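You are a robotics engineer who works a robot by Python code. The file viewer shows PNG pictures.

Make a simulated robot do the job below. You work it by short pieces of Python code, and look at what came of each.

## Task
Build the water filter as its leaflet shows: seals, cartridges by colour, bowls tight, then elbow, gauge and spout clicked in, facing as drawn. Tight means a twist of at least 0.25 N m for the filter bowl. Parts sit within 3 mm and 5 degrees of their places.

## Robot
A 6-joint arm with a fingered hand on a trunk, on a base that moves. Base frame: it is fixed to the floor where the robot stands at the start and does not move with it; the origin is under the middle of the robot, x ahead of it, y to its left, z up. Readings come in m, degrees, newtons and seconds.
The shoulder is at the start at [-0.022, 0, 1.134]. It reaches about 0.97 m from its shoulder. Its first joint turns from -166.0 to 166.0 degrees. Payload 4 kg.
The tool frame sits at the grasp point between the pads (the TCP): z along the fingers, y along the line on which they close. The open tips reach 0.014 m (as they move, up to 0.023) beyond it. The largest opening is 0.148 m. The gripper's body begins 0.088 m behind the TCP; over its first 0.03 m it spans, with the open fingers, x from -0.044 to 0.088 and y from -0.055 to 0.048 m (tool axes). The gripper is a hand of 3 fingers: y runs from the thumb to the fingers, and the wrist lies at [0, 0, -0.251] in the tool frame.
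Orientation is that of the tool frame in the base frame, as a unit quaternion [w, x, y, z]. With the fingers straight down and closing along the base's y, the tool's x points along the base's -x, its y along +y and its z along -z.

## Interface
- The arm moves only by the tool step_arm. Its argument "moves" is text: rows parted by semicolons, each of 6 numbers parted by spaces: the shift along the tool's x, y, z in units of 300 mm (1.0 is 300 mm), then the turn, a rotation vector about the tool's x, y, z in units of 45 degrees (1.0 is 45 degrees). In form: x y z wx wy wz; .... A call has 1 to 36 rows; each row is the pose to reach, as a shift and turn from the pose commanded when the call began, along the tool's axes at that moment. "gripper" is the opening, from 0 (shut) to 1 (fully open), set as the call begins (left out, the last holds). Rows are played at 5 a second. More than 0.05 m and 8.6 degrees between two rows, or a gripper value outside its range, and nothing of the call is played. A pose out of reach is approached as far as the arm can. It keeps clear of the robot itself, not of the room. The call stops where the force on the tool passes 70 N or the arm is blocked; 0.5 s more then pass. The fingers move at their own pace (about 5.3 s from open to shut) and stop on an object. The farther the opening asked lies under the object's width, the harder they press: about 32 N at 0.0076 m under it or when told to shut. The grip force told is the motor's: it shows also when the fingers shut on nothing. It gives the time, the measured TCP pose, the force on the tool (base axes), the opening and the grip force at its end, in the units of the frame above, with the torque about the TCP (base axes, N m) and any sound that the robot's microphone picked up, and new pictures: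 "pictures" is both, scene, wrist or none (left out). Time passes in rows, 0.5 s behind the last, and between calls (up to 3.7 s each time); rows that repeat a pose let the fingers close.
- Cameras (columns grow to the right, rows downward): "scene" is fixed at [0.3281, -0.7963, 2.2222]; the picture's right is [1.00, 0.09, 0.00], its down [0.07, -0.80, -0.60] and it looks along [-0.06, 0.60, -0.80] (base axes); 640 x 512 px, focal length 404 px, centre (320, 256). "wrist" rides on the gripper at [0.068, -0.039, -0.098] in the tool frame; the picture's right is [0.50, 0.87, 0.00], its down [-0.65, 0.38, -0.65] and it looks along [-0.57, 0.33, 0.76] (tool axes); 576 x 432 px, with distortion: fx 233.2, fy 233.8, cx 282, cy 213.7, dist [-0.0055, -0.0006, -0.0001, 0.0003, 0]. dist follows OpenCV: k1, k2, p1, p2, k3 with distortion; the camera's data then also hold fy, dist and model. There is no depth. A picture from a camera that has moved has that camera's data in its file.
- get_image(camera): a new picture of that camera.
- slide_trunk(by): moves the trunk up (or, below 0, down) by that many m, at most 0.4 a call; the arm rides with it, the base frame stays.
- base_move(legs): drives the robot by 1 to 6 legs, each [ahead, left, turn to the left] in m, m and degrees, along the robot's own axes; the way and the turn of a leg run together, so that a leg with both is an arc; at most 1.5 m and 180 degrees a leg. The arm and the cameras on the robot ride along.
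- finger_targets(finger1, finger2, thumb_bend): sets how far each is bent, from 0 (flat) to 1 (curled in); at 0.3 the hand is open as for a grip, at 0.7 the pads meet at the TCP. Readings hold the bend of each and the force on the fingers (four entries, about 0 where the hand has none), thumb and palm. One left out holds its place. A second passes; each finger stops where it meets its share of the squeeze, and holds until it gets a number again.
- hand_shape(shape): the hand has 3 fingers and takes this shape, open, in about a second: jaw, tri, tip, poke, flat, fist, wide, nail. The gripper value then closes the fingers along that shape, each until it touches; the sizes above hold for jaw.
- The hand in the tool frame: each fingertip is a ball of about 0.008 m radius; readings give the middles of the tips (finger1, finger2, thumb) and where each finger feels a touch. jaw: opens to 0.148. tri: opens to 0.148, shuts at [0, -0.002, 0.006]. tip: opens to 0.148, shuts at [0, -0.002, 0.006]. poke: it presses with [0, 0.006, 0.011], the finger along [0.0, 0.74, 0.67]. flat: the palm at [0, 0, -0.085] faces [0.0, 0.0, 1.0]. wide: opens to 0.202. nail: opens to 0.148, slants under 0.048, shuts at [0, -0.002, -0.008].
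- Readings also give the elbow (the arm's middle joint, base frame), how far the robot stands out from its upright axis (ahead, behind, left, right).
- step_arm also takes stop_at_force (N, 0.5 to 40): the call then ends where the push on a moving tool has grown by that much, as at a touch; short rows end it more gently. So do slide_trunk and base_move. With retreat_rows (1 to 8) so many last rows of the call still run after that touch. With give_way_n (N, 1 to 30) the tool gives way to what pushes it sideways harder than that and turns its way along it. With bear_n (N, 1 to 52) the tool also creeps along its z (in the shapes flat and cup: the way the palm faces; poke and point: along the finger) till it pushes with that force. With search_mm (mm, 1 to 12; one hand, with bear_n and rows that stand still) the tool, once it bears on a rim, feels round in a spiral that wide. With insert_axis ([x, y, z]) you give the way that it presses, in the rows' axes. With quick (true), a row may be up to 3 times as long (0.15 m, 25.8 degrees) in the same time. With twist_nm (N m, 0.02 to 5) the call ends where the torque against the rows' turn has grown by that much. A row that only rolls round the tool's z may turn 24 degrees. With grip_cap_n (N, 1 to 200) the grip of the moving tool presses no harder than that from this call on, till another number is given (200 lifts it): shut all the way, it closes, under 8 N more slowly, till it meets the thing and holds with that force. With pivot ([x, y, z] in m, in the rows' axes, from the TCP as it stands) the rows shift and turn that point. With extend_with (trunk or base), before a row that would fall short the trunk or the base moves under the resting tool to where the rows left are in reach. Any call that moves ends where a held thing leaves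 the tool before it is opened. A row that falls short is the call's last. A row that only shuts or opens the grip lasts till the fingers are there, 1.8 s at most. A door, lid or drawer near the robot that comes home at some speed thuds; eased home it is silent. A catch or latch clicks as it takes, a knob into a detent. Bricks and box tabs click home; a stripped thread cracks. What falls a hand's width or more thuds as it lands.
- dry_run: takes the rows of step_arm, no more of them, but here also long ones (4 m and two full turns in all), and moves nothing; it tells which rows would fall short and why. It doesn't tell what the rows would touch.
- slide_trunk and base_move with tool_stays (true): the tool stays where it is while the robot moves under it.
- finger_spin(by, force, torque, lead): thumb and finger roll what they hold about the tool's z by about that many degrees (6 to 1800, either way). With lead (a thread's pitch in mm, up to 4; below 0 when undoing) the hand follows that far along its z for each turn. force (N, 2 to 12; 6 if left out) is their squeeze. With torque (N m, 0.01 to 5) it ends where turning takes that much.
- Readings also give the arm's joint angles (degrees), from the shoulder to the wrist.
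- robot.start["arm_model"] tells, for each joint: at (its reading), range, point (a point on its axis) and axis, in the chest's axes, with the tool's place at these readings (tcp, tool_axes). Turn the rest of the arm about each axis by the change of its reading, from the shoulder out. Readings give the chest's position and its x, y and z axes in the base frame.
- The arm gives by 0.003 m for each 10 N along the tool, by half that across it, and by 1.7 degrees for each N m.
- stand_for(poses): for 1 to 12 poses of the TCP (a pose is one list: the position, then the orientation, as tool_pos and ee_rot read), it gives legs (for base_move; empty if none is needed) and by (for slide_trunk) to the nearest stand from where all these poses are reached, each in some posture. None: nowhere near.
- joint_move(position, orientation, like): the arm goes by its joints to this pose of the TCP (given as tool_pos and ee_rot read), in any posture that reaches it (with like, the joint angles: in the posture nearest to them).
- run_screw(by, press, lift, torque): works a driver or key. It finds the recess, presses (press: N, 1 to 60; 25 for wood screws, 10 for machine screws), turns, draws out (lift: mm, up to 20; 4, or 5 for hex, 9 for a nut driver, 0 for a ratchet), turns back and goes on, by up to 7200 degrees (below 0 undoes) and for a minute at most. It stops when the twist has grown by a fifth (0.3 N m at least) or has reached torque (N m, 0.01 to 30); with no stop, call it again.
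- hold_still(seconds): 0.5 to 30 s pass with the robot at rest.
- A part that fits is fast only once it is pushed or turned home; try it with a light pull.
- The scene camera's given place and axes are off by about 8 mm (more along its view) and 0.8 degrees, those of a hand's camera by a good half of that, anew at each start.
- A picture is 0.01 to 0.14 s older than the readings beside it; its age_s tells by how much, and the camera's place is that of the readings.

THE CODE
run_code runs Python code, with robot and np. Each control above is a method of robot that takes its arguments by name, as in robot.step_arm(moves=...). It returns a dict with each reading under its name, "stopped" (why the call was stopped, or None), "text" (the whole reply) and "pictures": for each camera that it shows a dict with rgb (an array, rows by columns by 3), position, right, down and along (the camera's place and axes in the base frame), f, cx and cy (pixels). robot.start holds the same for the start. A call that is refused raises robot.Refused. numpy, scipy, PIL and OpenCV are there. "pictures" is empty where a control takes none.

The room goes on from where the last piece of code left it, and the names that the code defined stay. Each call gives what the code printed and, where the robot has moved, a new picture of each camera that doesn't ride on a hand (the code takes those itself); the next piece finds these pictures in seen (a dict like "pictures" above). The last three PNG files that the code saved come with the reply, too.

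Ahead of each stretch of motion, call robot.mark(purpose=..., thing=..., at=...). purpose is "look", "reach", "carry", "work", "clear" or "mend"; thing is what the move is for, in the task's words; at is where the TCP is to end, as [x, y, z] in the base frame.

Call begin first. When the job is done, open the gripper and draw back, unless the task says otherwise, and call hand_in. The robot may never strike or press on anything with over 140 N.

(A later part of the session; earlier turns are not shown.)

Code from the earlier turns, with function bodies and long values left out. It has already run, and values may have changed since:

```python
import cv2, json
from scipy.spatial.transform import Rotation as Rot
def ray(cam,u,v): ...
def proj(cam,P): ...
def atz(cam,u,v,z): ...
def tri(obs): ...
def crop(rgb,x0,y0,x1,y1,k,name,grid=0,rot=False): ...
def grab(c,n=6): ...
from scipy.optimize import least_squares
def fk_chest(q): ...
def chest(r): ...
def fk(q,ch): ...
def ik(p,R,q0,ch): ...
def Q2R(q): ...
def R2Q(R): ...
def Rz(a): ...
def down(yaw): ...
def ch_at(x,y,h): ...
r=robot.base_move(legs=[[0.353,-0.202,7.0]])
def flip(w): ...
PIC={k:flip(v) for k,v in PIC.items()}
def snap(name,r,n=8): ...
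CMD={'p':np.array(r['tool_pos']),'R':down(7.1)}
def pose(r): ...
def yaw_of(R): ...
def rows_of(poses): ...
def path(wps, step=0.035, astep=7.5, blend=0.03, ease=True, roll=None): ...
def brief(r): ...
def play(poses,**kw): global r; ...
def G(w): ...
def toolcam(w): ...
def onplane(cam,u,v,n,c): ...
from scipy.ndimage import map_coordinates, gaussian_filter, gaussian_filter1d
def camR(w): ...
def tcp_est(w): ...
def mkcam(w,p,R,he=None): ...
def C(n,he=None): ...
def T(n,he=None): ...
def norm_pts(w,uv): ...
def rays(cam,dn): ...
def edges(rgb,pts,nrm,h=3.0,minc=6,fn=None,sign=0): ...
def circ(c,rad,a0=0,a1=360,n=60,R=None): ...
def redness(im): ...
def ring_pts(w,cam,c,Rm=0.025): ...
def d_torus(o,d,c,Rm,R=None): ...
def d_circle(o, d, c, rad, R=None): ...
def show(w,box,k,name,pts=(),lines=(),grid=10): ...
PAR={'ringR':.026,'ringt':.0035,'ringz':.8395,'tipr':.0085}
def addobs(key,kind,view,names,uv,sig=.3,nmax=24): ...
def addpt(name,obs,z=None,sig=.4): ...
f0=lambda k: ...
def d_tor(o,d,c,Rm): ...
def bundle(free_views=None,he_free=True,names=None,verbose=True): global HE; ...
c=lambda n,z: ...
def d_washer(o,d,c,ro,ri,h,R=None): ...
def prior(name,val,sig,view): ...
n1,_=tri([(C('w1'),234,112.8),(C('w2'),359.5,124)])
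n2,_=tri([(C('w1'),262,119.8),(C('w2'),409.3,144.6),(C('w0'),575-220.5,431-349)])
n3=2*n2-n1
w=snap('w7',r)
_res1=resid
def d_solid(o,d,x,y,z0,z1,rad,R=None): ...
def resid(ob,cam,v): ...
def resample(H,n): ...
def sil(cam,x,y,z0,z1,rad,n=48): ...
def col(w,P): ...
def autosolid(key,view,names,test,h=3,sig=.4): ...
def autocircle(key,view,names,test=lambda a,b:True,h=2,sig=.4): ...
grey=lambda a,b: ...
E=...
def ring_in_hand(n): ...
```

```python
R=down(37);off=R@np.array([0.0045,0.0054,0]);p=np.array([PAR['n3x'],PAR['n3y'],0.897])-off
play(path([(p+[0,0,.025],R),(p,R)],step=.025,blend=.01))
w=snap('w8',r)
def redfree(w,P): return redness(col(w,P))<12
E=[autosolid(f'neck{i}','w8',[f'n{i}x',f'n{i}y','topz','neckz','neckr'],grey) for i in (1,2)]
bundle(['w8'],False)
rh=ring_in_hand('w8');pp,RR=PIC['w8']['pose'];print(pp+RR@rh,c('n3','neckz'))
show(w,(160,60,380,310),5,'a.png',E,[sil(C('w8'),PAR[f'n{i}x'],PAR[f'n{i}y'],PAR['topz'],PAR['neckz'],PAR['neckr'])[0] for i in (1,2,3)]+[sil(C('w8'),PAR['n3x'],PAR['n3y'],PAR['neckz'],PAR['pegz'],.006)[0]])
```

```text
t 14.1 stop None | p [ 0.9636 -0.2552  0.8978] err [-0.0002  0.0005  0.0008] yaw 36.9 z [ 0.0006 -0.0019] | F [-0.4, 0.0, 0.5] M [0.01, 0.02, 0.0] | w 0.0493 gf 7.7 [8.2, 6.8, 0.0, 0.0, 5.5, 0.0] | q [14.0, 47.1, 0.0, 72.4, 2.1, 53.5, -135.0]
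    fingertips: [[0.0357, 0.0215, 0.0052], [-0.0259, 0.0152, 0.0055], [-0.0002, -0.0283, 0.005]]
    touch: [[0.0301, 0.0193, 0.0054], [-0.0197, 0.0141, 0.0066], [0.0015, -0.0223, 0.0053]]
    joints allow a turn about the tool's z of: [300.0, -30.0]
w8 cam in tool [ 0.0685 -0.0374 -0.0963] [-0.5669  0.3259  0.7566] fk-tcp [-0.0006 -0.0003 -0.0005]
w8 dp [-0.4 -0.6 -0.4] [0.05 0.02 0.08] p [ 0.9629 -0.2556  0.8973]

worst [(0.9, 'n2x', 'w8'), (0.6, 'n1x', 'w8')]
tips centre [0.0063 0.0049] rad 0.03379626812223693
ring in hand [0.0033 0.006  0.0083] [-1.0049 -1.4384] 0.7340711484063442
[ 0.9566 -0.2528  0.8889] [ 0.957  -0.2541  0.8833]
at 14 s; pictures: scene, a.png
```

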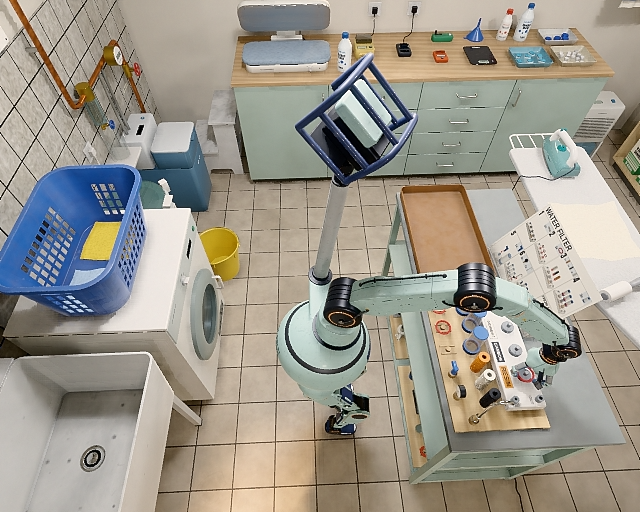

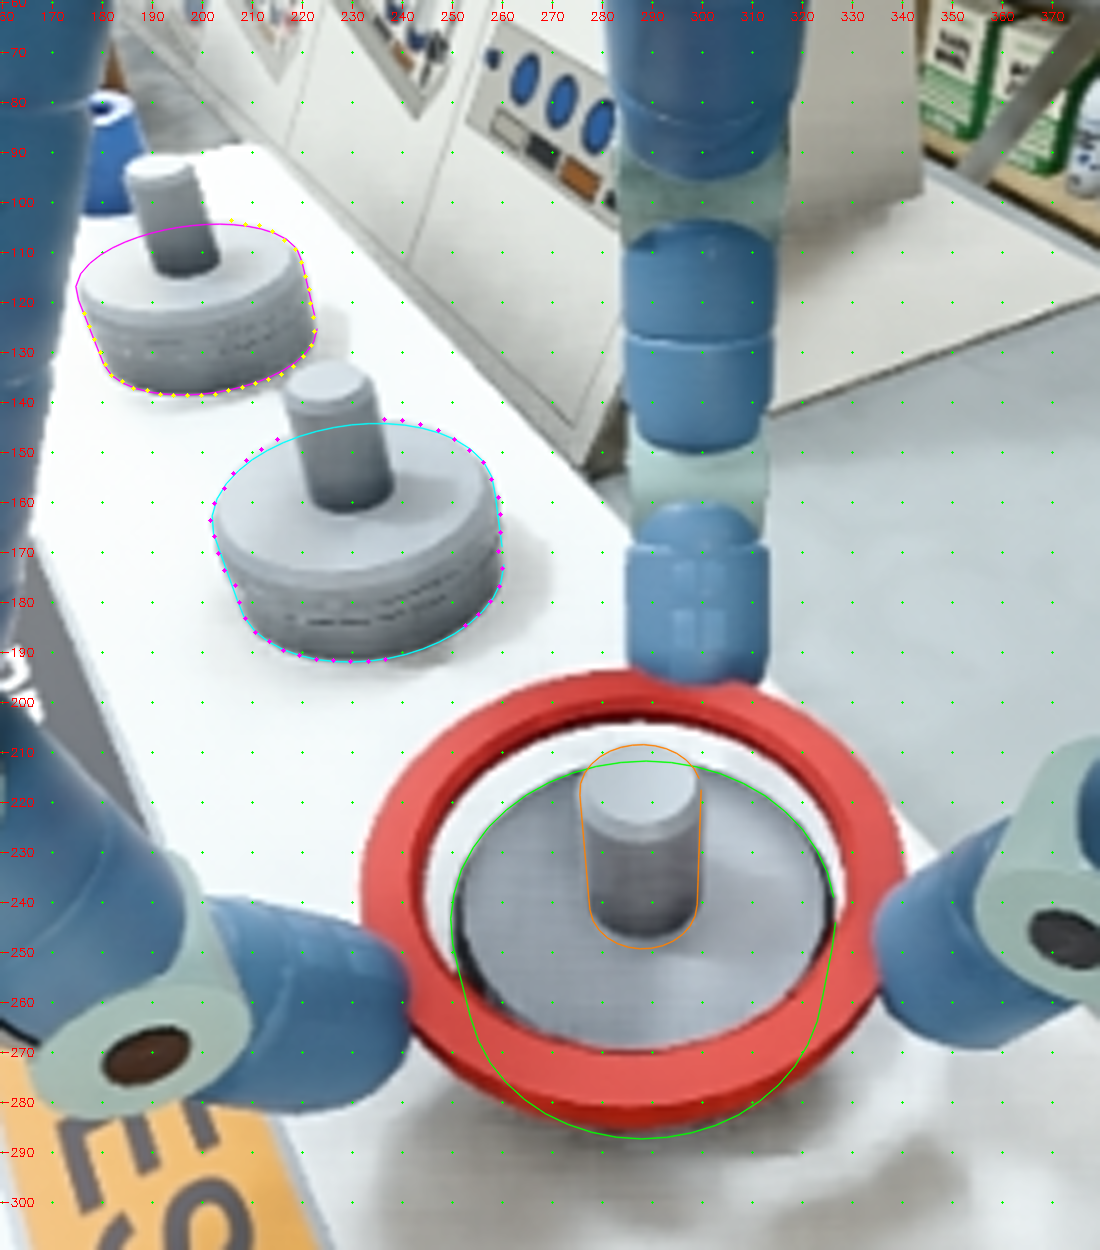

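```python
p=CMD['p']+[0.0009,-0.0005,0]
play([(np.r_[p[:2],z],R) for z in (.894,.890,.8862)],stop_at_force=4)
w=snap('w9',r);crop(w['rgb'],190,150,400,310,5,'a.png',10)
```

```text
t 15.0 stop None | p [ 0.9648 -0.2549  0.8875] err [0.0001 0.0013 0.0013] yaw 36.9 z [ 0.0006 -0.0019] | F [0.1, -0.2, -0.6] M [-0.03, 0.01, 0.02] | w 0.0493 gf 7.2 [8.4, 7.5, 0.0, 0.0, 5.1, 0.0] | q [14.0, 48.2, 0.0, 72.2, 2.1, 52.6, -134.9]
    fingertips: [[0.0343, 0.0216, 0.0046], [-0.0246, 0.0147, 0.0057], [-0.0002, -0.0283, 0.005]]
    touch: [[0.0296, 0.0195, 0.005], [-0.0202, 0.014, 0.0057], [0.0007, -0.022, 0.0047]]
    joints allow a turn about the tool's z of: [300.0, -30.0]
w9 cam in tool [ 0.068  -0.0382 -0.0962] [-0.5663  0.3279  0.7561] fk-tcp [-0.001  -0.0011 -0.0013]
at 15 s; pictures: scene, a.png
```

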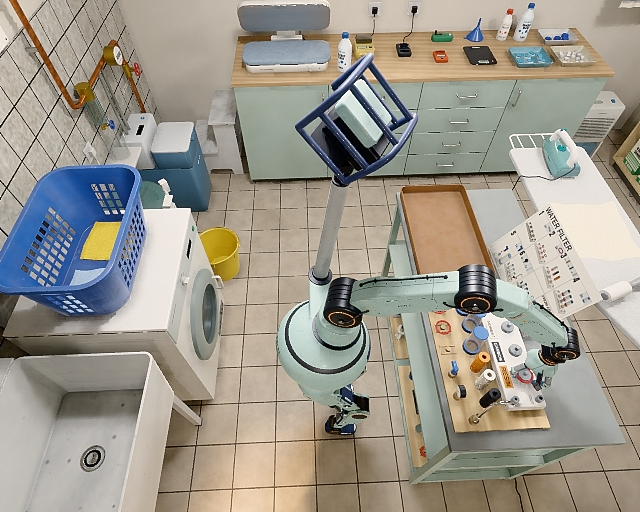

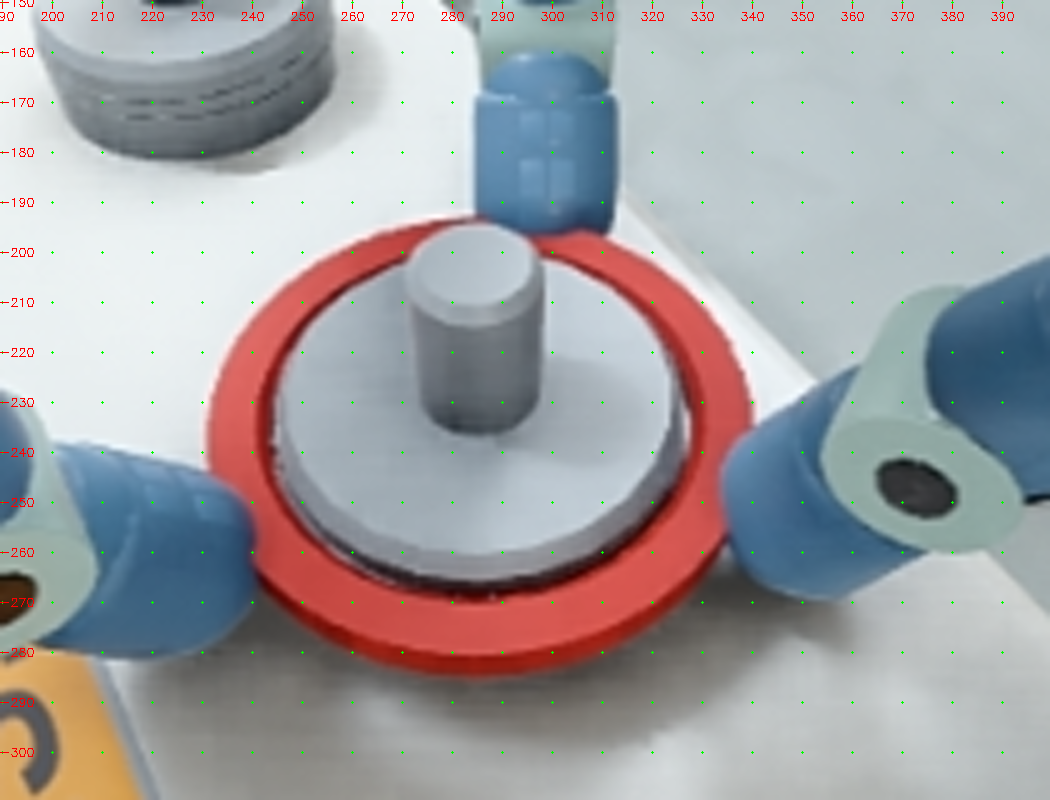

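```python
robot.mark(purpose='clear',thing='seal',at=[0.964,-0.255,0.94])
p=CMD['p'].copy()
play([(np.r_[p[:2],z],R) for z in (.885,.885,.885,.895,.915,.94)],gripper=G(0.07))
w=snap('w10',r);crop(w['rgb'],160,100,440,360,4,'a.png',10)
```

```text
t 16.7 stop None | p [ 0.9644 -0.2549  0.9399] err [-0.0003  0.0013 -0.0001] yaw 36.9 z [ 0.0025 -0.0013] | F [0.2, -0.4, -1.0] M [0.0, 0.0, -0.05] | w 0.0711 gf 0.1 [0.0, 0.0, 0.1, 0.0, 0.1, 0.1] | q [14.1, 43.7, 0.0, 71.4, 1.9, 57.9, -134.8]
    fingertips: [[0.0387, 0.0219, 0.0057], [-0.0368, 0.0213, 0.0054], [-0.0002, -0.0428, 0.006]]
    joints allow a turn about the tool's z of: [300.0, -30.0]
w10 cam in tool [ 0.0684 -0.0384 -0.0973] [-0.5646  0.3276  0.7576] fk-tcp [-0.0008 -0.001  -0.0001]
at 17 s; pictures: scene, a.png
```

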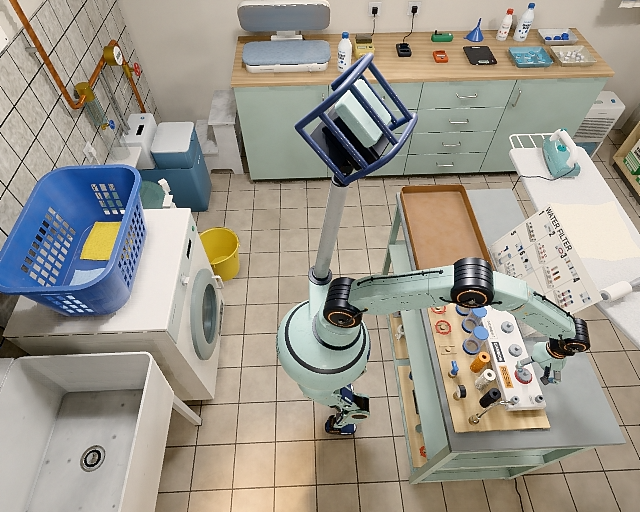

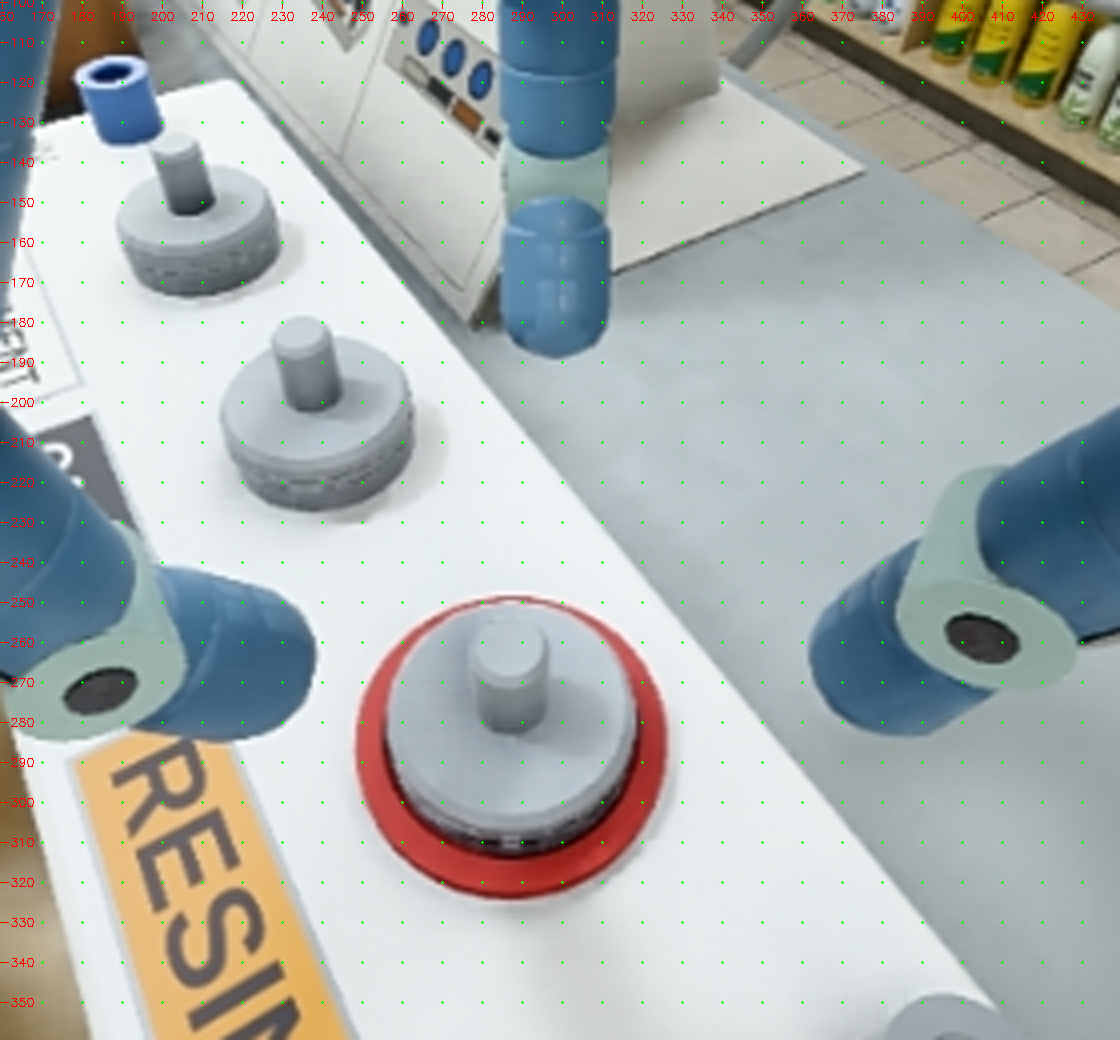

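```python
def addnecks(v,ids=(1,2,3)): return [autosolid(f'neck{i}',v,[f'n{i}x',f'n{i}y','topz','neckz','neckr'],grey,h=2) for i in ids]
addnecks('w10',(1,2));bundle(['w10'],False,verbose=False)
def seated(n,i):
    cam=C(n);c0=c(f'n{i}','topz')+[0,0,.002];uv=ring_pts(PIC[n],cam,c0);o,d=rays(cam,norm_pts(PIC[n],uv))
    k=d_circle(o,d,c0,.0275)>0;d=d[k]
    f=lambda x:d_washer(o,d,x[:3],PAR['ringro'],PAR['ringri'],PAR['ringh'],Rot.from_rotvec([x[3],x[4],0]).as_matrix())*1e3
    q=least_squares(f,np.r_[c0,0,0],loss='soft_l1',f_scale=.1,x_scale=1e-3);print('seal',i,'off',q.x[:3]-c0,np.degrees(q.x[3:]))
seated('w10',3)
PAR.update(colz=.8495,colr=.027,capz0=.949,capr=.0245)
for i,uv in {1:(257,90),2:None,3:(331,135)}.items():
    PAR[f'bowl{i}x'],PAR[f'bowl{i}y']=(atz(C('w2'),*uv,PAR['bowlz']) if uv else atz(C('w3'),352.5,58,PAR['bowlz']))[:2]
print([c(f'bowl{i}','bowlz') for i in (1,2,3)])
blue=lambda a,b:(a[:,2]-a[:,0]>35)&(b[:,2]-b[:,0]<18)
for it in range(2):
    EE={}
    for v,ids in {'w1':(2,3),'w2':(1,3),'w3':(2,3),'w7':(1,2)}.items():
        EE[v]=[autosolid(f'cap{i}',v,[f'bowl{i}x',f'bowl{i}y','capz0','bowlz','capr'],blue,h=3-it) for i in ids]
    for v,ids in {'w1':(1,2,3),'w2':(1,2,3),'w3':(1,2,3),'w4':(2,3),'w7':(3,)}.items():
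        EE.setdefault(v,[]).extend(autosolid(f'col{i}',v,[f'bowl{i}x',f'bowl{i}y','boardz','colz','colr'],blue,h=3-it) for i in ids)
    bundle(verbose=it==1)
show(PIC['w3'],(250,20,480,280),4,'a.png',[e for e in EE['w3'] if len(e)],[sil(C('w3'),PAR[f'bowl{i}x'],PAR[f'bowl{i}y'],PAR[a],PAR[b],PAR[r_])[0] for i in (2,3) for a,b,r_ in (('capz0','bowlz','capr'),('boardz','colz','colr'))])
```

```text
seal 3 off [ 0.0009  0.002  -0.0029] [-0.363   0.7224]
[array([0.7974, 0.0027, 0.9536]), array([ 0.8135, -0.0653,  0.9536]), array([ 0.8078, -0.1491,  0.9536])]
HE mm [-0.2171  3.0477  3.9625] deg [0.0587 0.0935 0.1066] sd [0.3141 0.2711 0.4632] [0.0674 0.0744 0.0765]
w0 dp [0.1 0.3 0.5] [ 0.11 -0.23  0.11] p [ 0.2031 -0.3693  1.086 ]
w1 dp [0.2 0.7 0.3] [ 0.06 -0.07  0.09] p [ 0.6113 -0.5198  1.086 ]
w10 dp [ 0.1 -0.1  0. ] [-0.07 -0.01  0.02] p [ 0.9645 -0.2552  0.9402]
w2 dp [-0.8 -0.1  0.3] [-0.18 -0.03 -0.08] p [ 0.6904 -0.2579  0.9945]
w3 dp [ 0.2 -0.1  0.8] [-0.08  0.1  -0.  ] p [ 0.722  -0.1714  0.9166]
w4 dp [-0.1 -0.8 -0.6] [-0.04  0.06 -0.02] p [ 0.7263 -0.1667  0.8462]
w7 dp [ 0.3  0.4 -0.6] [ 0.03 -0.07 -0.01] p [ 0.9643 -0.2441  0.9502]
w8 dp [-0.2 -0.3 -0.2] [0.04 0.01 0.03] p [ 0.9631 -0.2553  0.8975]
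blackx 0.8313(1.0), blacky -0.3443(0.5), boardz 0.8313(0.4), bowl1x 0.7974(0.5), bowl1y 0.0037(0.7), bowl2x 0.8131(0.4), bowl2y -0.0658(0.6), bowl3x 0.8073(0.4), bowl3y -0.1498(0.5), bowlz 0.9546(0.4), cLx 0.6569(0.9), cLy 0.0382(1.3), cRx 0.7243(1.4), cRy -0.4454(1.1), capr 0.0248(0.2), capz0 0.9501(0.4), cartz 0.9313(0.8), colr 0.0289(0.1), colz 0.8491(0.4), gx 0.9124(1.6), gy -0.3405(1.2), inx 0.9219(0.7), iny 0.0003(1.2), n1x 0.9328(0.5), n1y -0.0800(0.7), n2x 0.9451(0.4), n2y -0.1668(0.5), n3x 0.9572(0.4), n3y -0.2538(0.5), neckr 0.0212(0.1), neckz 0.8840(0.5), orangex 0.8143(0.9), orangey -0.2251(0.8), outx 0.9903(0.6), outy -0.3296(0.5), pegz 0.9031(0.6), ring1x 0.7017(0.5), ring1y 0.0011(0.9), ring2x 0.7137(0.4), ring2y -0.0826(0.7), ring3x 0.7258(0.4), ring3y -0.1666(0.5), ringh 0.0033(0.1), ringri 0.0226(0.1), ringro 0.0286(0.1), ringz 0.8403(0.6), sockz 0.8888(0.7), topz 0.8697(0.5), whitex 0.8224(1.3), whitey -0.2849(1.1), tipr 0.0080(0.2)
worst [(1.7, 'bowl3x', 'w2'), (1.4, 'ring3x', 'w4'), (1.4, 'ring2x', 'w4'), (1.3, 'bowl3x', 'w3'), (1.2, 'bowl3x', 'w1')]
at 17 s; pictures: a.png
```

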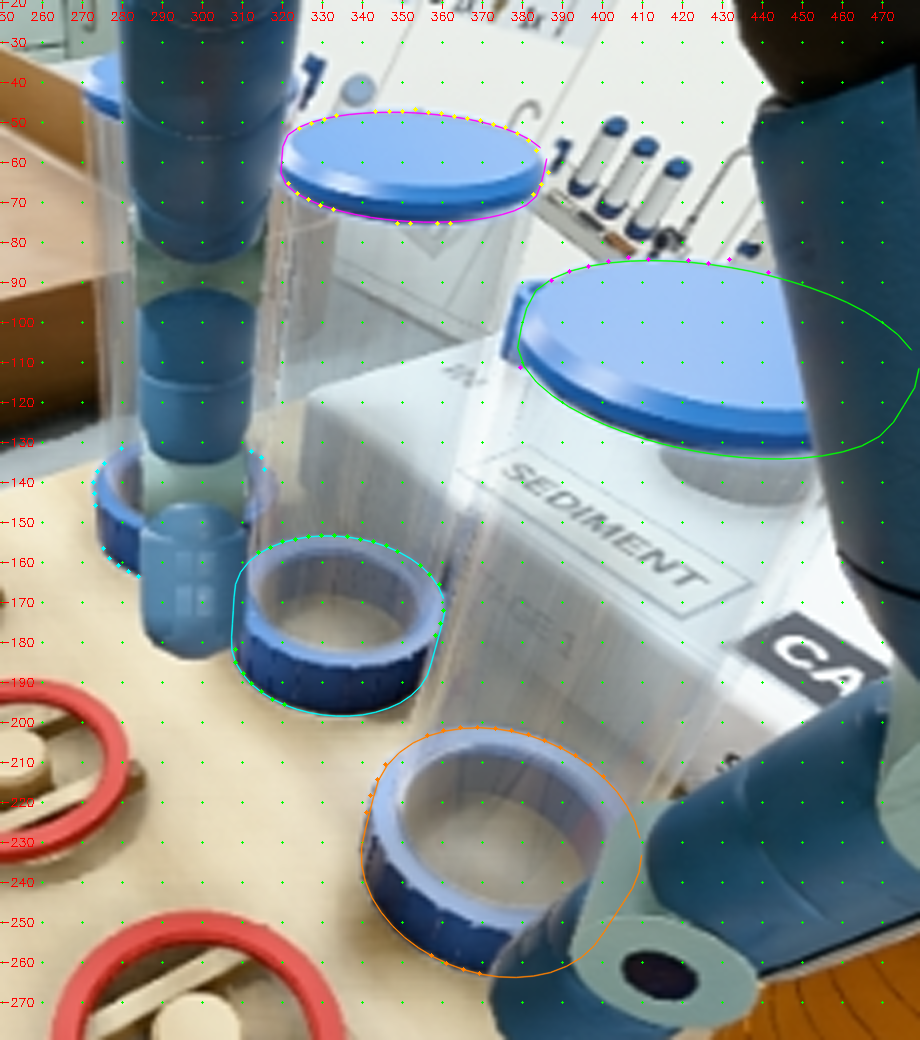

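```python
x,y=PAR['ring2x'],PAR['ring2y']-.0004
robot.mark(purpose='reach',thing='seal',at=[x,y,0.8483])
play(path([([0.945,-0.245,1.0],R),([x,y,1.0],R),([x,y,0.8483],R)],step=0.044,blend=0.035),gripper=G(0.068))
w=snap('w11',r);crop(w['rgb'],100,80,500,380,3,'a.png',20)
if abs(r['wrist_force'][2])<2 and max(r['finger forces'])<.5:
    play([(CMD['p'],R)]*3,gripper=0)
    w=snap('w12',r);crop(w['rgb'],100,80,500,380,3,'b.png',20);PAR['ringro']=.0284;rh=ring_in_hand('w12')
```

```text
t 20.0 stop None | p [ 0.7133 -0.0825  0.8488] err [-0.0004  0.0005  0.0005] yaw 36.9 z [ 0.0006 -0.0019] | F [0.7, -0.4, -1.3] M [0.01, -0.01, 0.02] | w 0.0672 gf 0.1 [0.0, 0.1, 0.0, 0.0, 0.0, 0.0] | q [-7.9, 27.9, 0.0, 127.9, -3.7, 17.1, -108.5]
    fingertips: [[0.0363, 0.0207, 0.0059], [-0.0361, 0.0219, 0.0057], [-0.0002, -0.0416, 0.0063]]
    joints allow a turn about the tool's z of: [280.0, -60.0]
w11 cam in tool [ 0.0691 -0.0379 -0.0975] [-0.5671  0.3271  0.7558] fk-tcp [-0.0013 -0.0002 -0.    ]
t 21.4 stop None | p [ 0.7133 -0.0824  0.8489] err [-0.0004  0.0006  0.0006] yaw 36.9 z [ 0.0006 -0.0019] | F [-0.2, 0.1, 0.4] M [-0.02, -0.03, -0.02] | w 0.0531 gf 8.0 [7.1, 7.1, 0.0, 0.1, 6.9, 0.1] | q [-7.9, 27.8, 0.0, 128.0, -3.7, 17.1, -108.5]
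    mean force: [-0.13, 0.01, -0.16]
    fingertips: [[0.0288, 0.0157, 0.0055], [-0.0286, 0.0167, 0.0058], [0.0002, -0.0355, 0.006]]
    touch: [[0.0237, 0.0135, 0.0059], [-0.0242, 0.0141, 0.0062], [-0.0011, -0.0293, 0.0044]]
    joints allow a turn about the tool's z of: [280.0, -60.0]
w12 cam in tool [ 0.0691 -0.0378 -0.0975] [-0.5676  0.3267  0.7556] fk-tcp [-0.0017 -0.0005  0.0001]
tips centre [-0.0002 -0.0017] rad 0.03382027661238345
ring in hand [-0.002  -0.0002  0.0076] [-1.4032 -1.1352] 0.6931429642247837
at 21 s; pictures: scene, a.png, b.png
```

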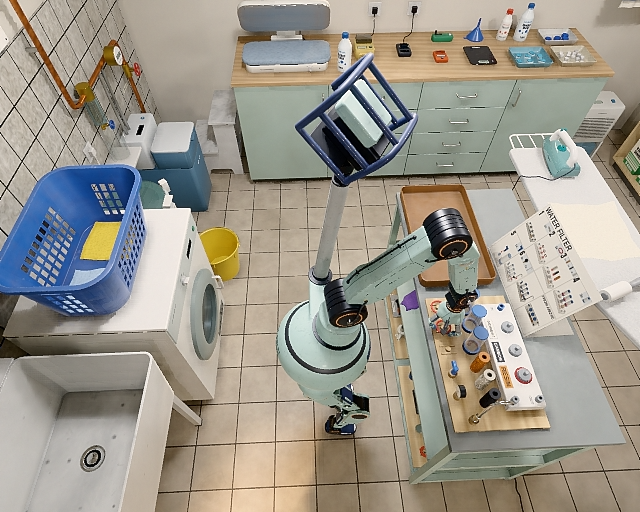

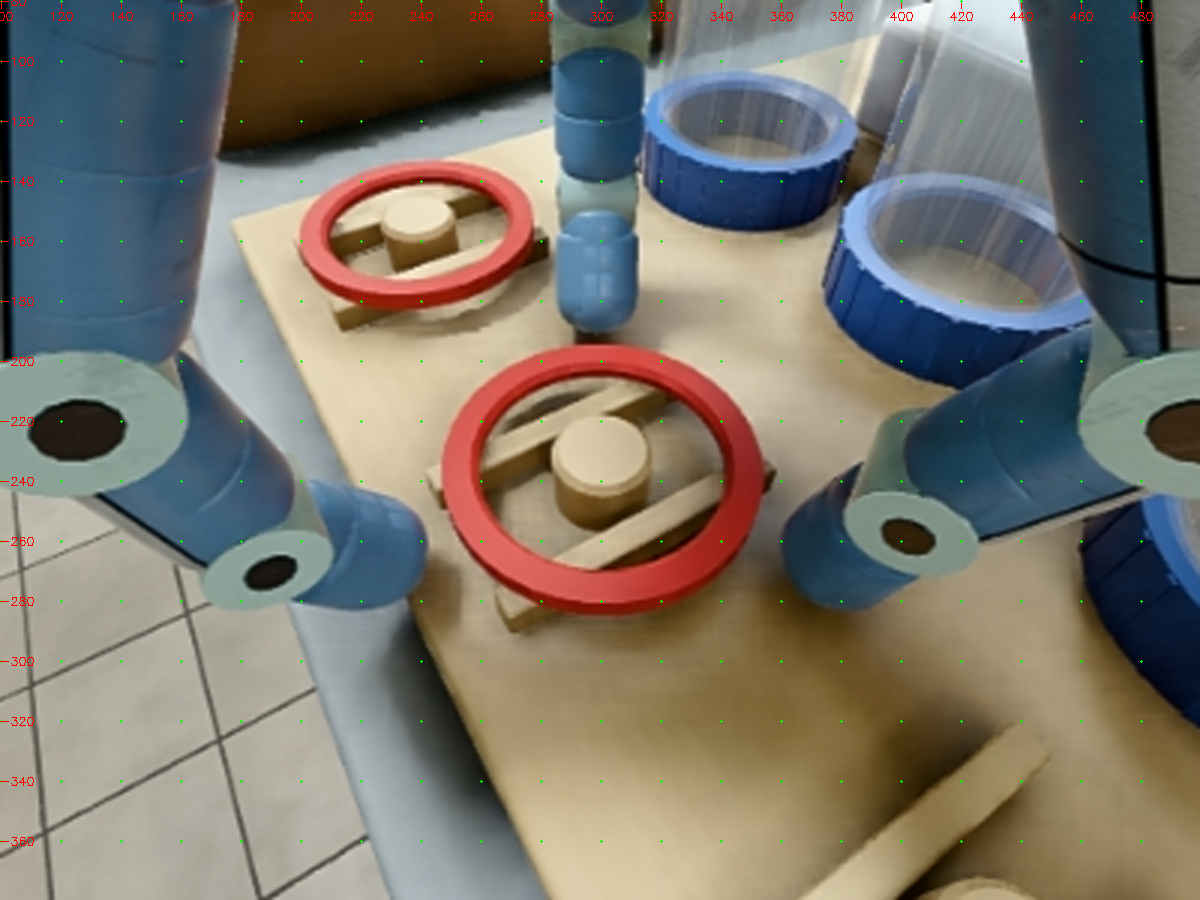

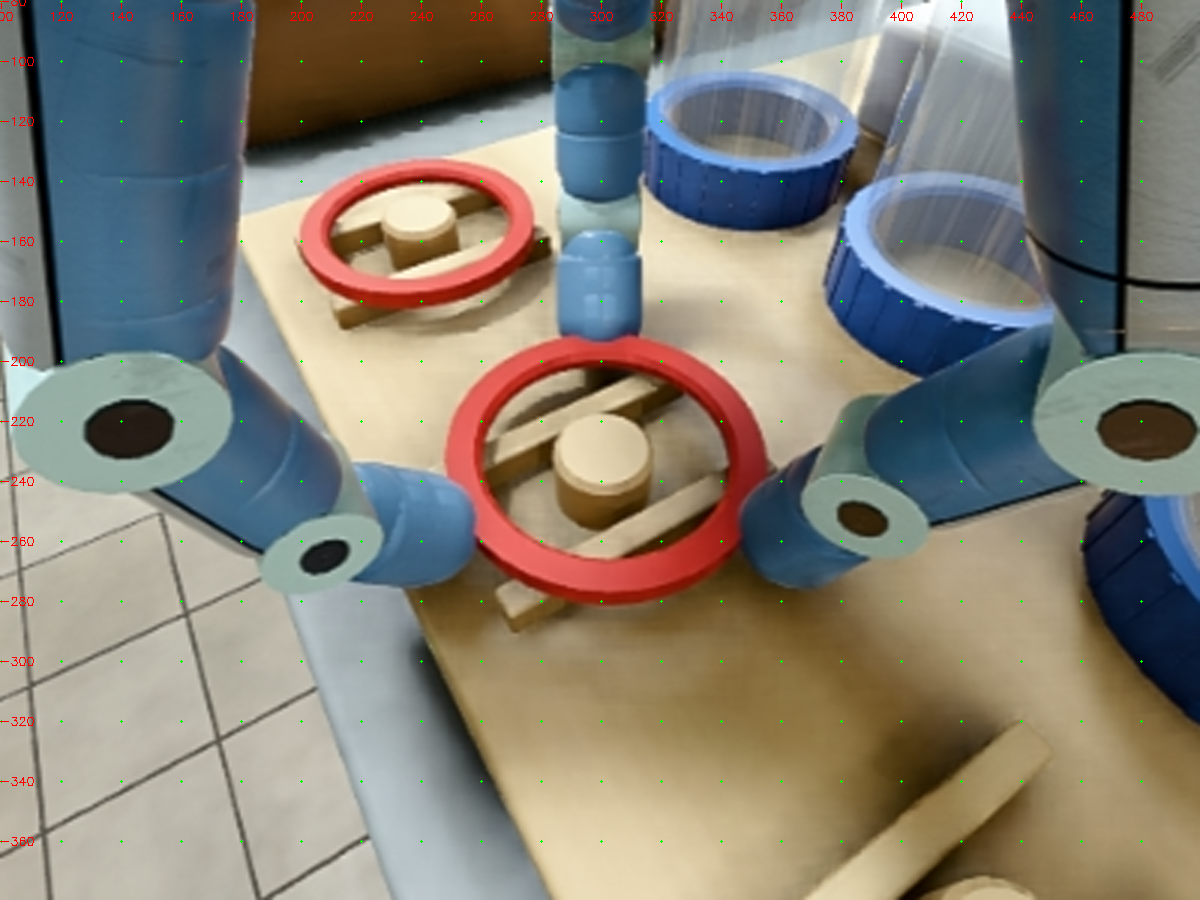

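```python
def ring_over(i,offt,name):
    p=np.array([PAR[f'n{i}x'],PAR[f'n{i}y'],0.897])-R@np.r_[offt,0]+[.0004,-.0006,0]
    robot.mark(purpose='carry',thing='seal',at=[p[0],p[1],0.885])
    a=CMD['p'].copy()
    play(path([(np.r_[a[:2],1.0],R),(np.r_[p[:2],1.0],R),(p,R)],step=0.042,blend=0.035))
    w=snap(name,r);E=addnecks(name,[j for j in (1,2) if j<i])
    if i>1: bundle([name],False,verbose=False)
    rh=ring_in_hand(name);pp,RR=w.get('pose') or tcp_est(w);print('ring-neck',pp+RR@rh-c(f'n{i}','neckz'))
    show(w,(200,140,400,310),5,'a.png',[],[sil(C(name),PAR[f'n{i}x'],PAR[f'n{i}y'],PAR['topz'],PAR['neckz'],PAR['neckr'])[0]])
    crop(w['rgb'],0,0,576,432,2,'b.png')
ring_over(2,[-.0011,-.001],'w13')
```

```text
t 24.6 stop None | p [ 0.9444 -0.1682  0.8958] err [ 0.0004 -0.0009 -0.0012] yaw 36.9 z [ 0.0006 -0.0019] | F [0.0, -0.9, 0.1] M [-0.03, 0.02, 0.0] | w 0.0531 gf 8.1 [7.1, 7.0, 0.0, 0.1, 7.1, 0.1] | q [5.9, 43.8, 0.0, 79.3, 0.8, 49.8, -126.2]
    fingertips: [[0.0288, 0.0157, 0.0055], [-0.0286, 0.0167, 0.0058], [0.0, -0.0343, 0.005]]
    touch: [[0.0248, 0.0137, 0.0056], [-0.0243, 0.0141, 0.006], [-0.0009, -0.0293, 0.0046]]
    joints allow a turn about the tool's z of: [300.0, -40.0]
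w13 cam in tool [ 0.068  -0.0374 -0.0963] [-0.5663  0.3264  0.7568] fk-tcp [-0.0005 -0.0007 -0.0004]
tips centre [-0.0002 -0.0009] rad 0.03340889774585387
ring in hand [-0.0021 -0.0002  0.0078] [-1.209 -1.641] 0.7444884909831534
ring-neck [ 0.0015 -0.0002  0.0041]
at 25 s; pictures: scene, a.png, b.png
```

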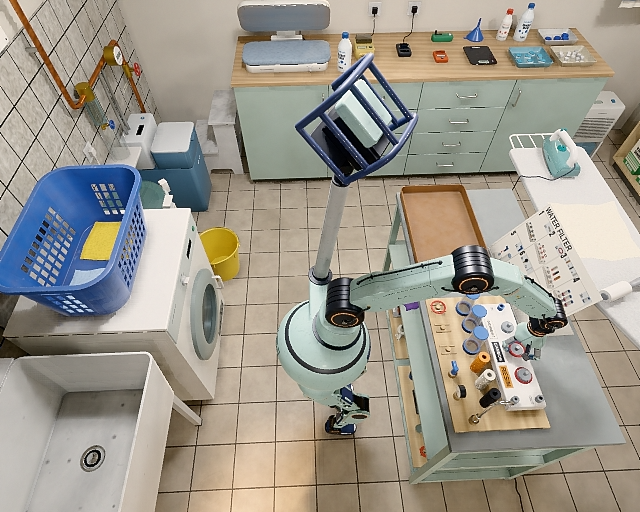

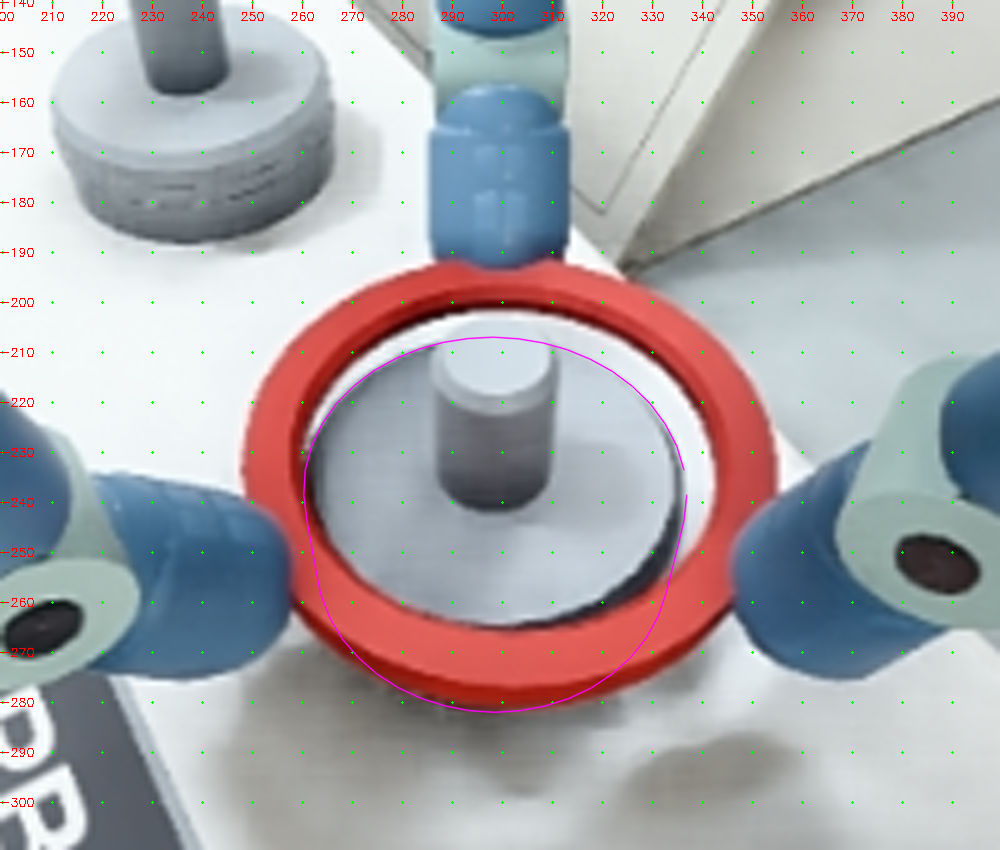

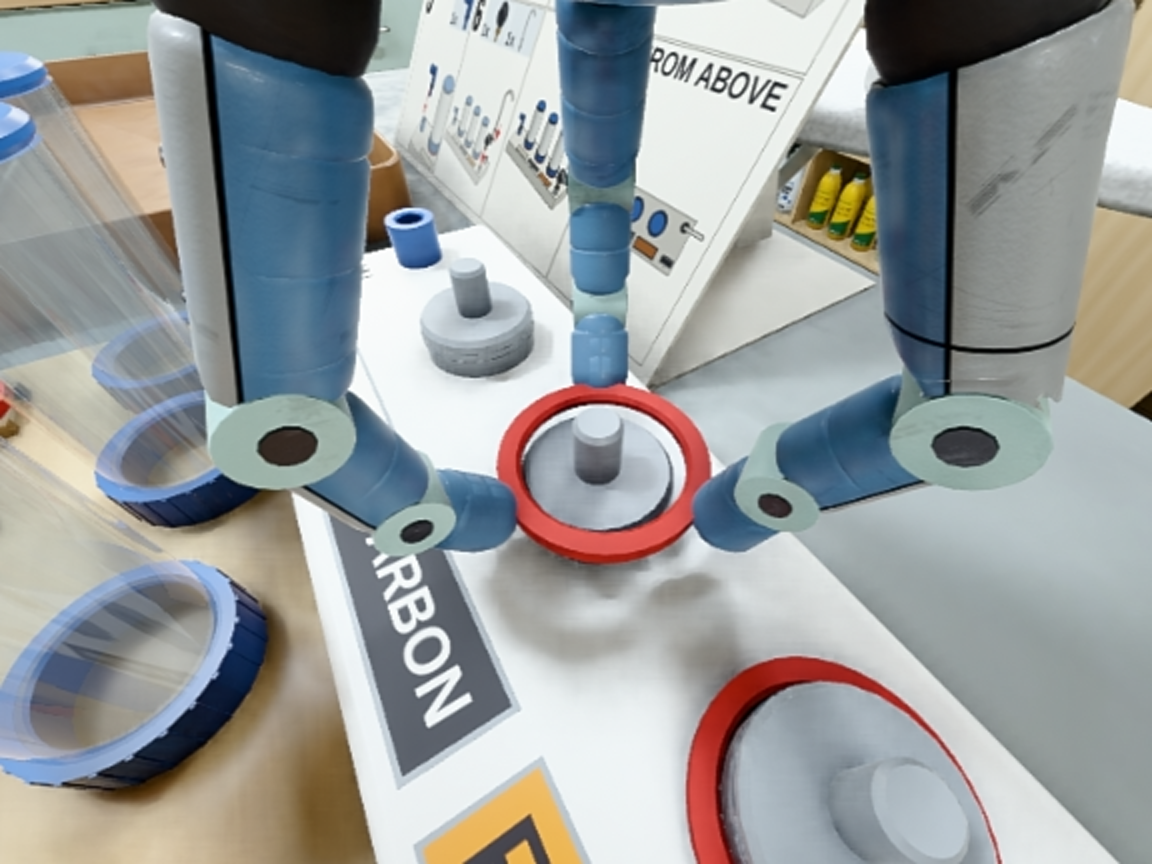

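```python
p=CMD['p']+[-0.0012,0.0009,0]
play([(np.r_[p[:2],z],R) for z in (.8945,.890,.8858)],stop_at_force=4)
w=snap('w14',r);crop(w['rgb'],190,150,400,310,5,'a.png',10)
assert not r['stopped'] and abs(r['wrist_force'][2])<2.5
robot.mark(purpose='clear',thing='seal',at=[p[0],p[1],0.93])
play([(np.r_[p[:2],z],R) for z in (.8855,.8855,.8855,.890,.905,.93)],gripper=G(0.068))
w=snap('w15',r);crop(w['rgb'],160,40,440,360,4,'b.png',10);addnecks('w15',(1,));bundle(['w15'],False,verbose=False);seated('w15',2)
```

```text
t 25.7 stop None | p [ 0.9427 -0.1664  0.8869] err [-0.0001 -0.      0.0011] yaw 36.9 z [ 0.0006 -0.0019] | F [1.0, 0.5, 0.5] M [0.02, -0.01, -0.03] | w 0.0531 gf 8.2 [7.2, 7.1, 0.0, 0.1, 7.2, 0.0] | q [5.7, 44.5, 0.0, 79.8, 0.8, 48.5, -126.0]
    fingertips: [[0.0288, 0.0157, 0.0055], [-0.0286, 0.0167, 0.0058], [0.0, -0.0343, 0.005]]
    touch: [[0.0233, 0.0133, 0.0068], [-0.0239, 0.0139, 0.006], [-0.0011, -0.03, 0.0054]]
    joints allow a turn about the tool's z of: [290.0, -40.0]
w14 cam in tool [ 0.0679 -0.04   -0.0963] [-0.5677  0.3271  0.7555] fk-tcp [-0.0001 -0.0005 -0.0014]
t 28.0 stop None | p [ 0.9428 -0.1658  0.9307] err [-0.      0.0006  0.0007] yaw 36.9 z [ 0.0025 -0.0013] | F [-0.4, -0.1, -0.1] M [0.02, -0.01, 0.01] | w 0.0685 gf 0.1 [0.0, 0.0, 0.0, 0.0, 0.0, 0.1] | q [5.7, 40.3, 0.0, 79.5, 0.8, 52.9, -125.9]
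    fingertips: [[0.0361, 0.0208, 0.006], [-0.0368, 0.0209, 0.0064], [0.0005, -0.0416, 0.0065]]
    joints allow a turn about the tool's z of: [290.0, -40.0]
w15 cam in tool [ 0.0681 -0.0391 -0.0971] [-0.5668  0.327   0.7563] fk-tcp [-0.0008 -0.0004  0.0004]
seal 2 off [-0.0003  0.0005 -0.0002] [-0.1795  0.4491]
at 28 s; pictures: scene, a.png, b.png
```

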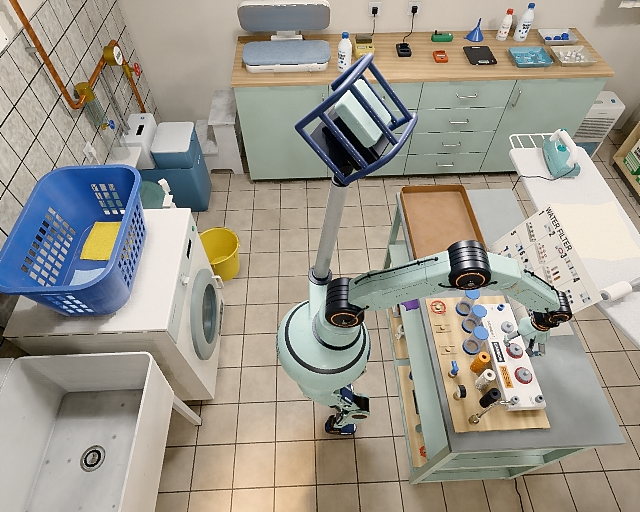

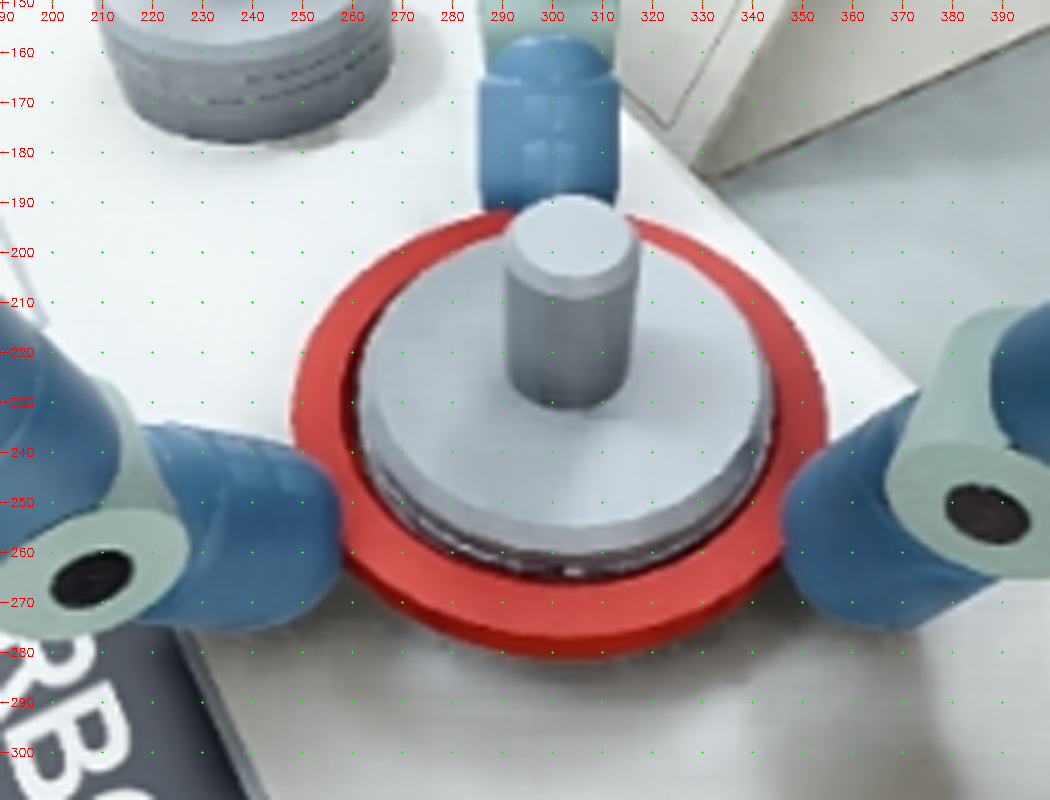

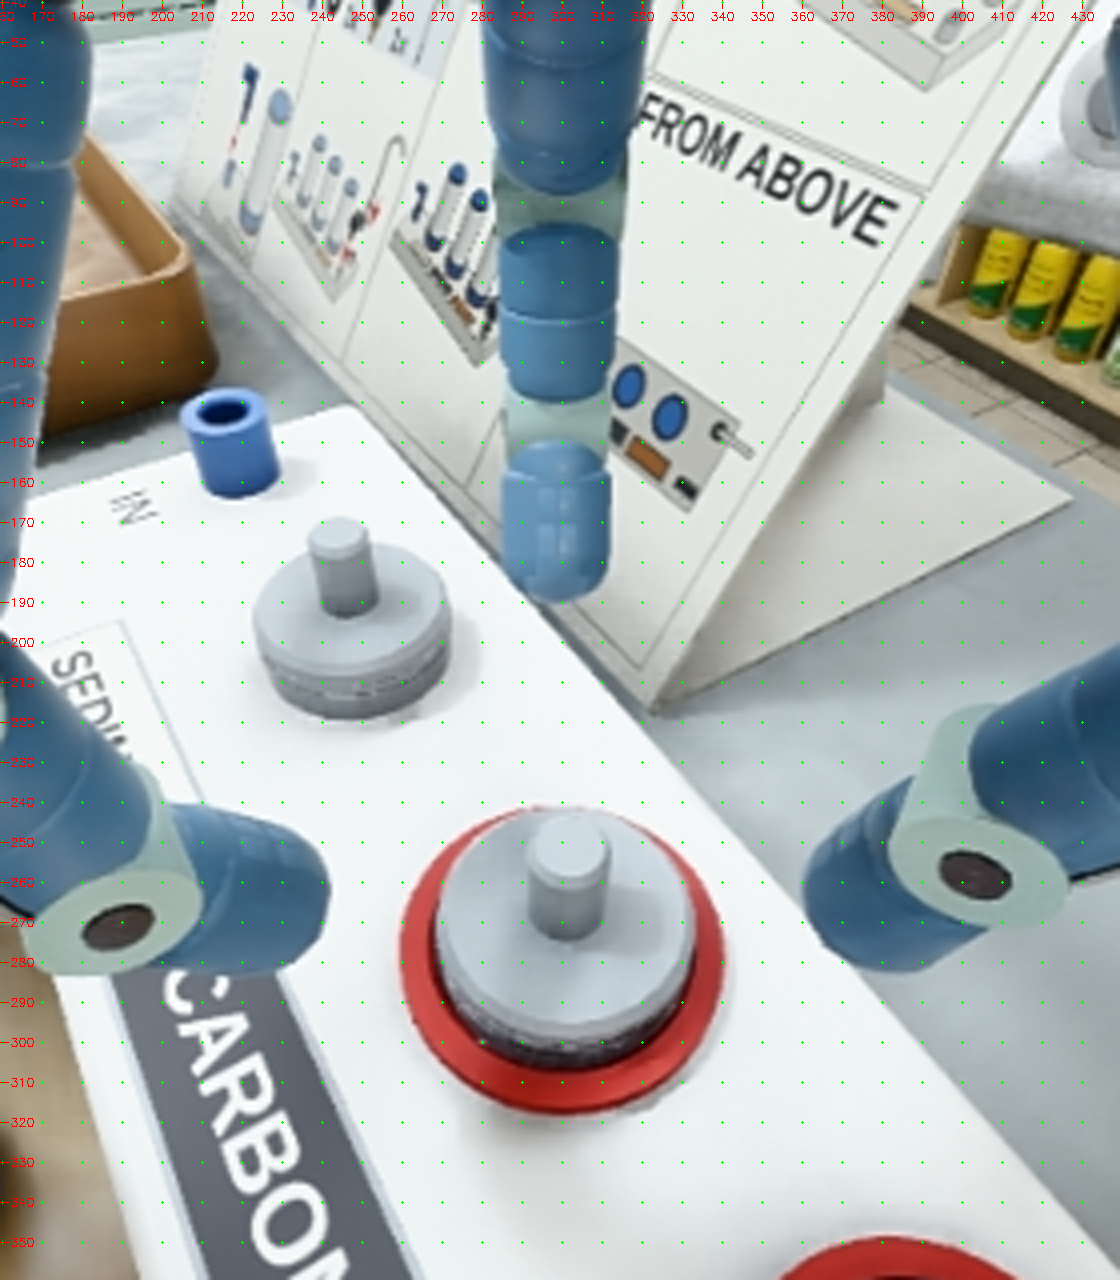

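```python
x,y=PAR['ring1x'],PAR['ring1y']-.0006
robot.mark(purpose='reach',thing='seal',at=[x,y,0.8483])
play(path([([0.93,-0.158,1.0],R),([x,y,1.0],R),([x,y,0.8483],R)],step=0.044,blend=0.035))
w=snap('w16',r);crop(w['rgb'],100,80,500,380,3,'c.png',20)
assert abs(r['wrist_force'][2])<2.5 and max(r['finger forces'])<.5
play([(CMD['p'],R)]*3,gripper=0)
w=snap('w17',r);crop(w['rgb'],100,80,500,380,3,'c.png',20);rh=ring_in_hand('w17')
assert 0.048<r['grip_width']<0.057 and r['gripper_force']>6 and abs(rh[2]-.0076)<.003
ring_over(1,rh[:2]+[.0009,-.0005],'w18')
```

```text
t 31.2 stop None | p [ 0.7036 -0.0001  0.8489] err [ 0.0019 -0.0006  0.0006] yaw 36.9 z [ 0.0006 -0.0019] | F [-0.5, 0.1, 0.8] M [0.0, 0.01, -0.02] | w 0.0685 gf 0.0 [0.0, 0.0, 0.0, 0.0, 0.0, 0.1] | q [-19.5, 29.6, 0.0, 124.1, -7.4, 19.7, -93.5]
    fingertips: [[0.0361, 0.0208, 0.006], [-0.0368, 0.0209, 0.0064], [0.0005, -0.0416, 0.0065]]
    joints allow a turn about the tool's z of: [260.0, -80.0]
w16 cam in tool [ 0.0685 -0.0387 -0.0971] [-0.5675  0.3268  0.7557] fk-tcp [-0.0015 -0.001   0.0001]
t 32.7 stop None | p [0.7035 0.0002 0.8489] err [ 0.0018 -0.0003  0.0006] yaw 36.9 z [ 0.0006 -0.0019] | F [0.2, -0.2, 1.2] M [0.01, 0.0, 0.02] | w 0.0528 gf 8.3 [7.0, 6.7, 0.0, 0.0, 6.4, 0.0] | q [-19.5, 29.6, 0.0, 124.1, -7.5, 19.7, -93.4]
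    mean force: [0.2, -0.04, 0.21]
    fingertips: [[0.0285, 0.0163, 0.0062], [-0.0289, 0.0178, 0.0048], [0.0004, -0.0346, 0.006]]
    touch: [[0.024, 0.0118, 0.0059], [-0.0246, 0.0148, 0.0047], [-0.0012, -0.0302, 0.0067]]
    joints allow a turn about the tool's z of: [260.0, -80.0]
w17 cam in tool [ 0.0685 -0.0387 -0.0971] [-0.5676  0.3266  0.7557] fk-tcp [-0.0013 -0.0013 -0.    ]
tips centre [-0.0007 -0.0008] rad 0.03381213251091164
ring in hand [-0.0025 -0.001   0.0083] [-1.7099 -1.2322] 0.715376421281451
t 36.0 stop None | p [ 0.9312 -0.0795  0.8963] err [ 0.0001  0.0009 -0.0007] yaw 36.9 z [ 0.0006 -0.0019] | F [-0.2, -0.3, -0.3] M [0.02, -0.03, -0.01] | w 0.053 gf 8.1 [7.0, 6.4, 0.0, 0.0, 6.2, 0.0] | q [-2.7, 43.0, 0.0, 80.7, -0.6, 49.1, -116.8]
    fingertips: [[0.0285, 0.0163, 0.0062], [-0.0292, 0.0151, 0.0048], [0.0004, -0.0346, 0.006]]
    touch: [[0.0239, 0.0124, 0.0061], [-0.024, 0.0147, 0.0051], [-0.0014, -0.03, 0.0069]]
    joints allow a turn about the tool's z of: [290.0, -50.0]
w18 cam in tool [ 0.0684 -0.0384 -0.0975] [-0.5658  0.3271  0.7567] fk-tcp [-0.0005 -0.0011  0.0002]
tips centre [ 0.     -0.0012] rad 0.03342918517701086
ring in hand [-0.0025 -0.0012  0.0082] [-2.47   -1.2044] 0.7764195073595239
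ring-neck [0.001  0.0009 0.0046]
at 36 s; pictures: scene, c.png, a.png, b.png
```

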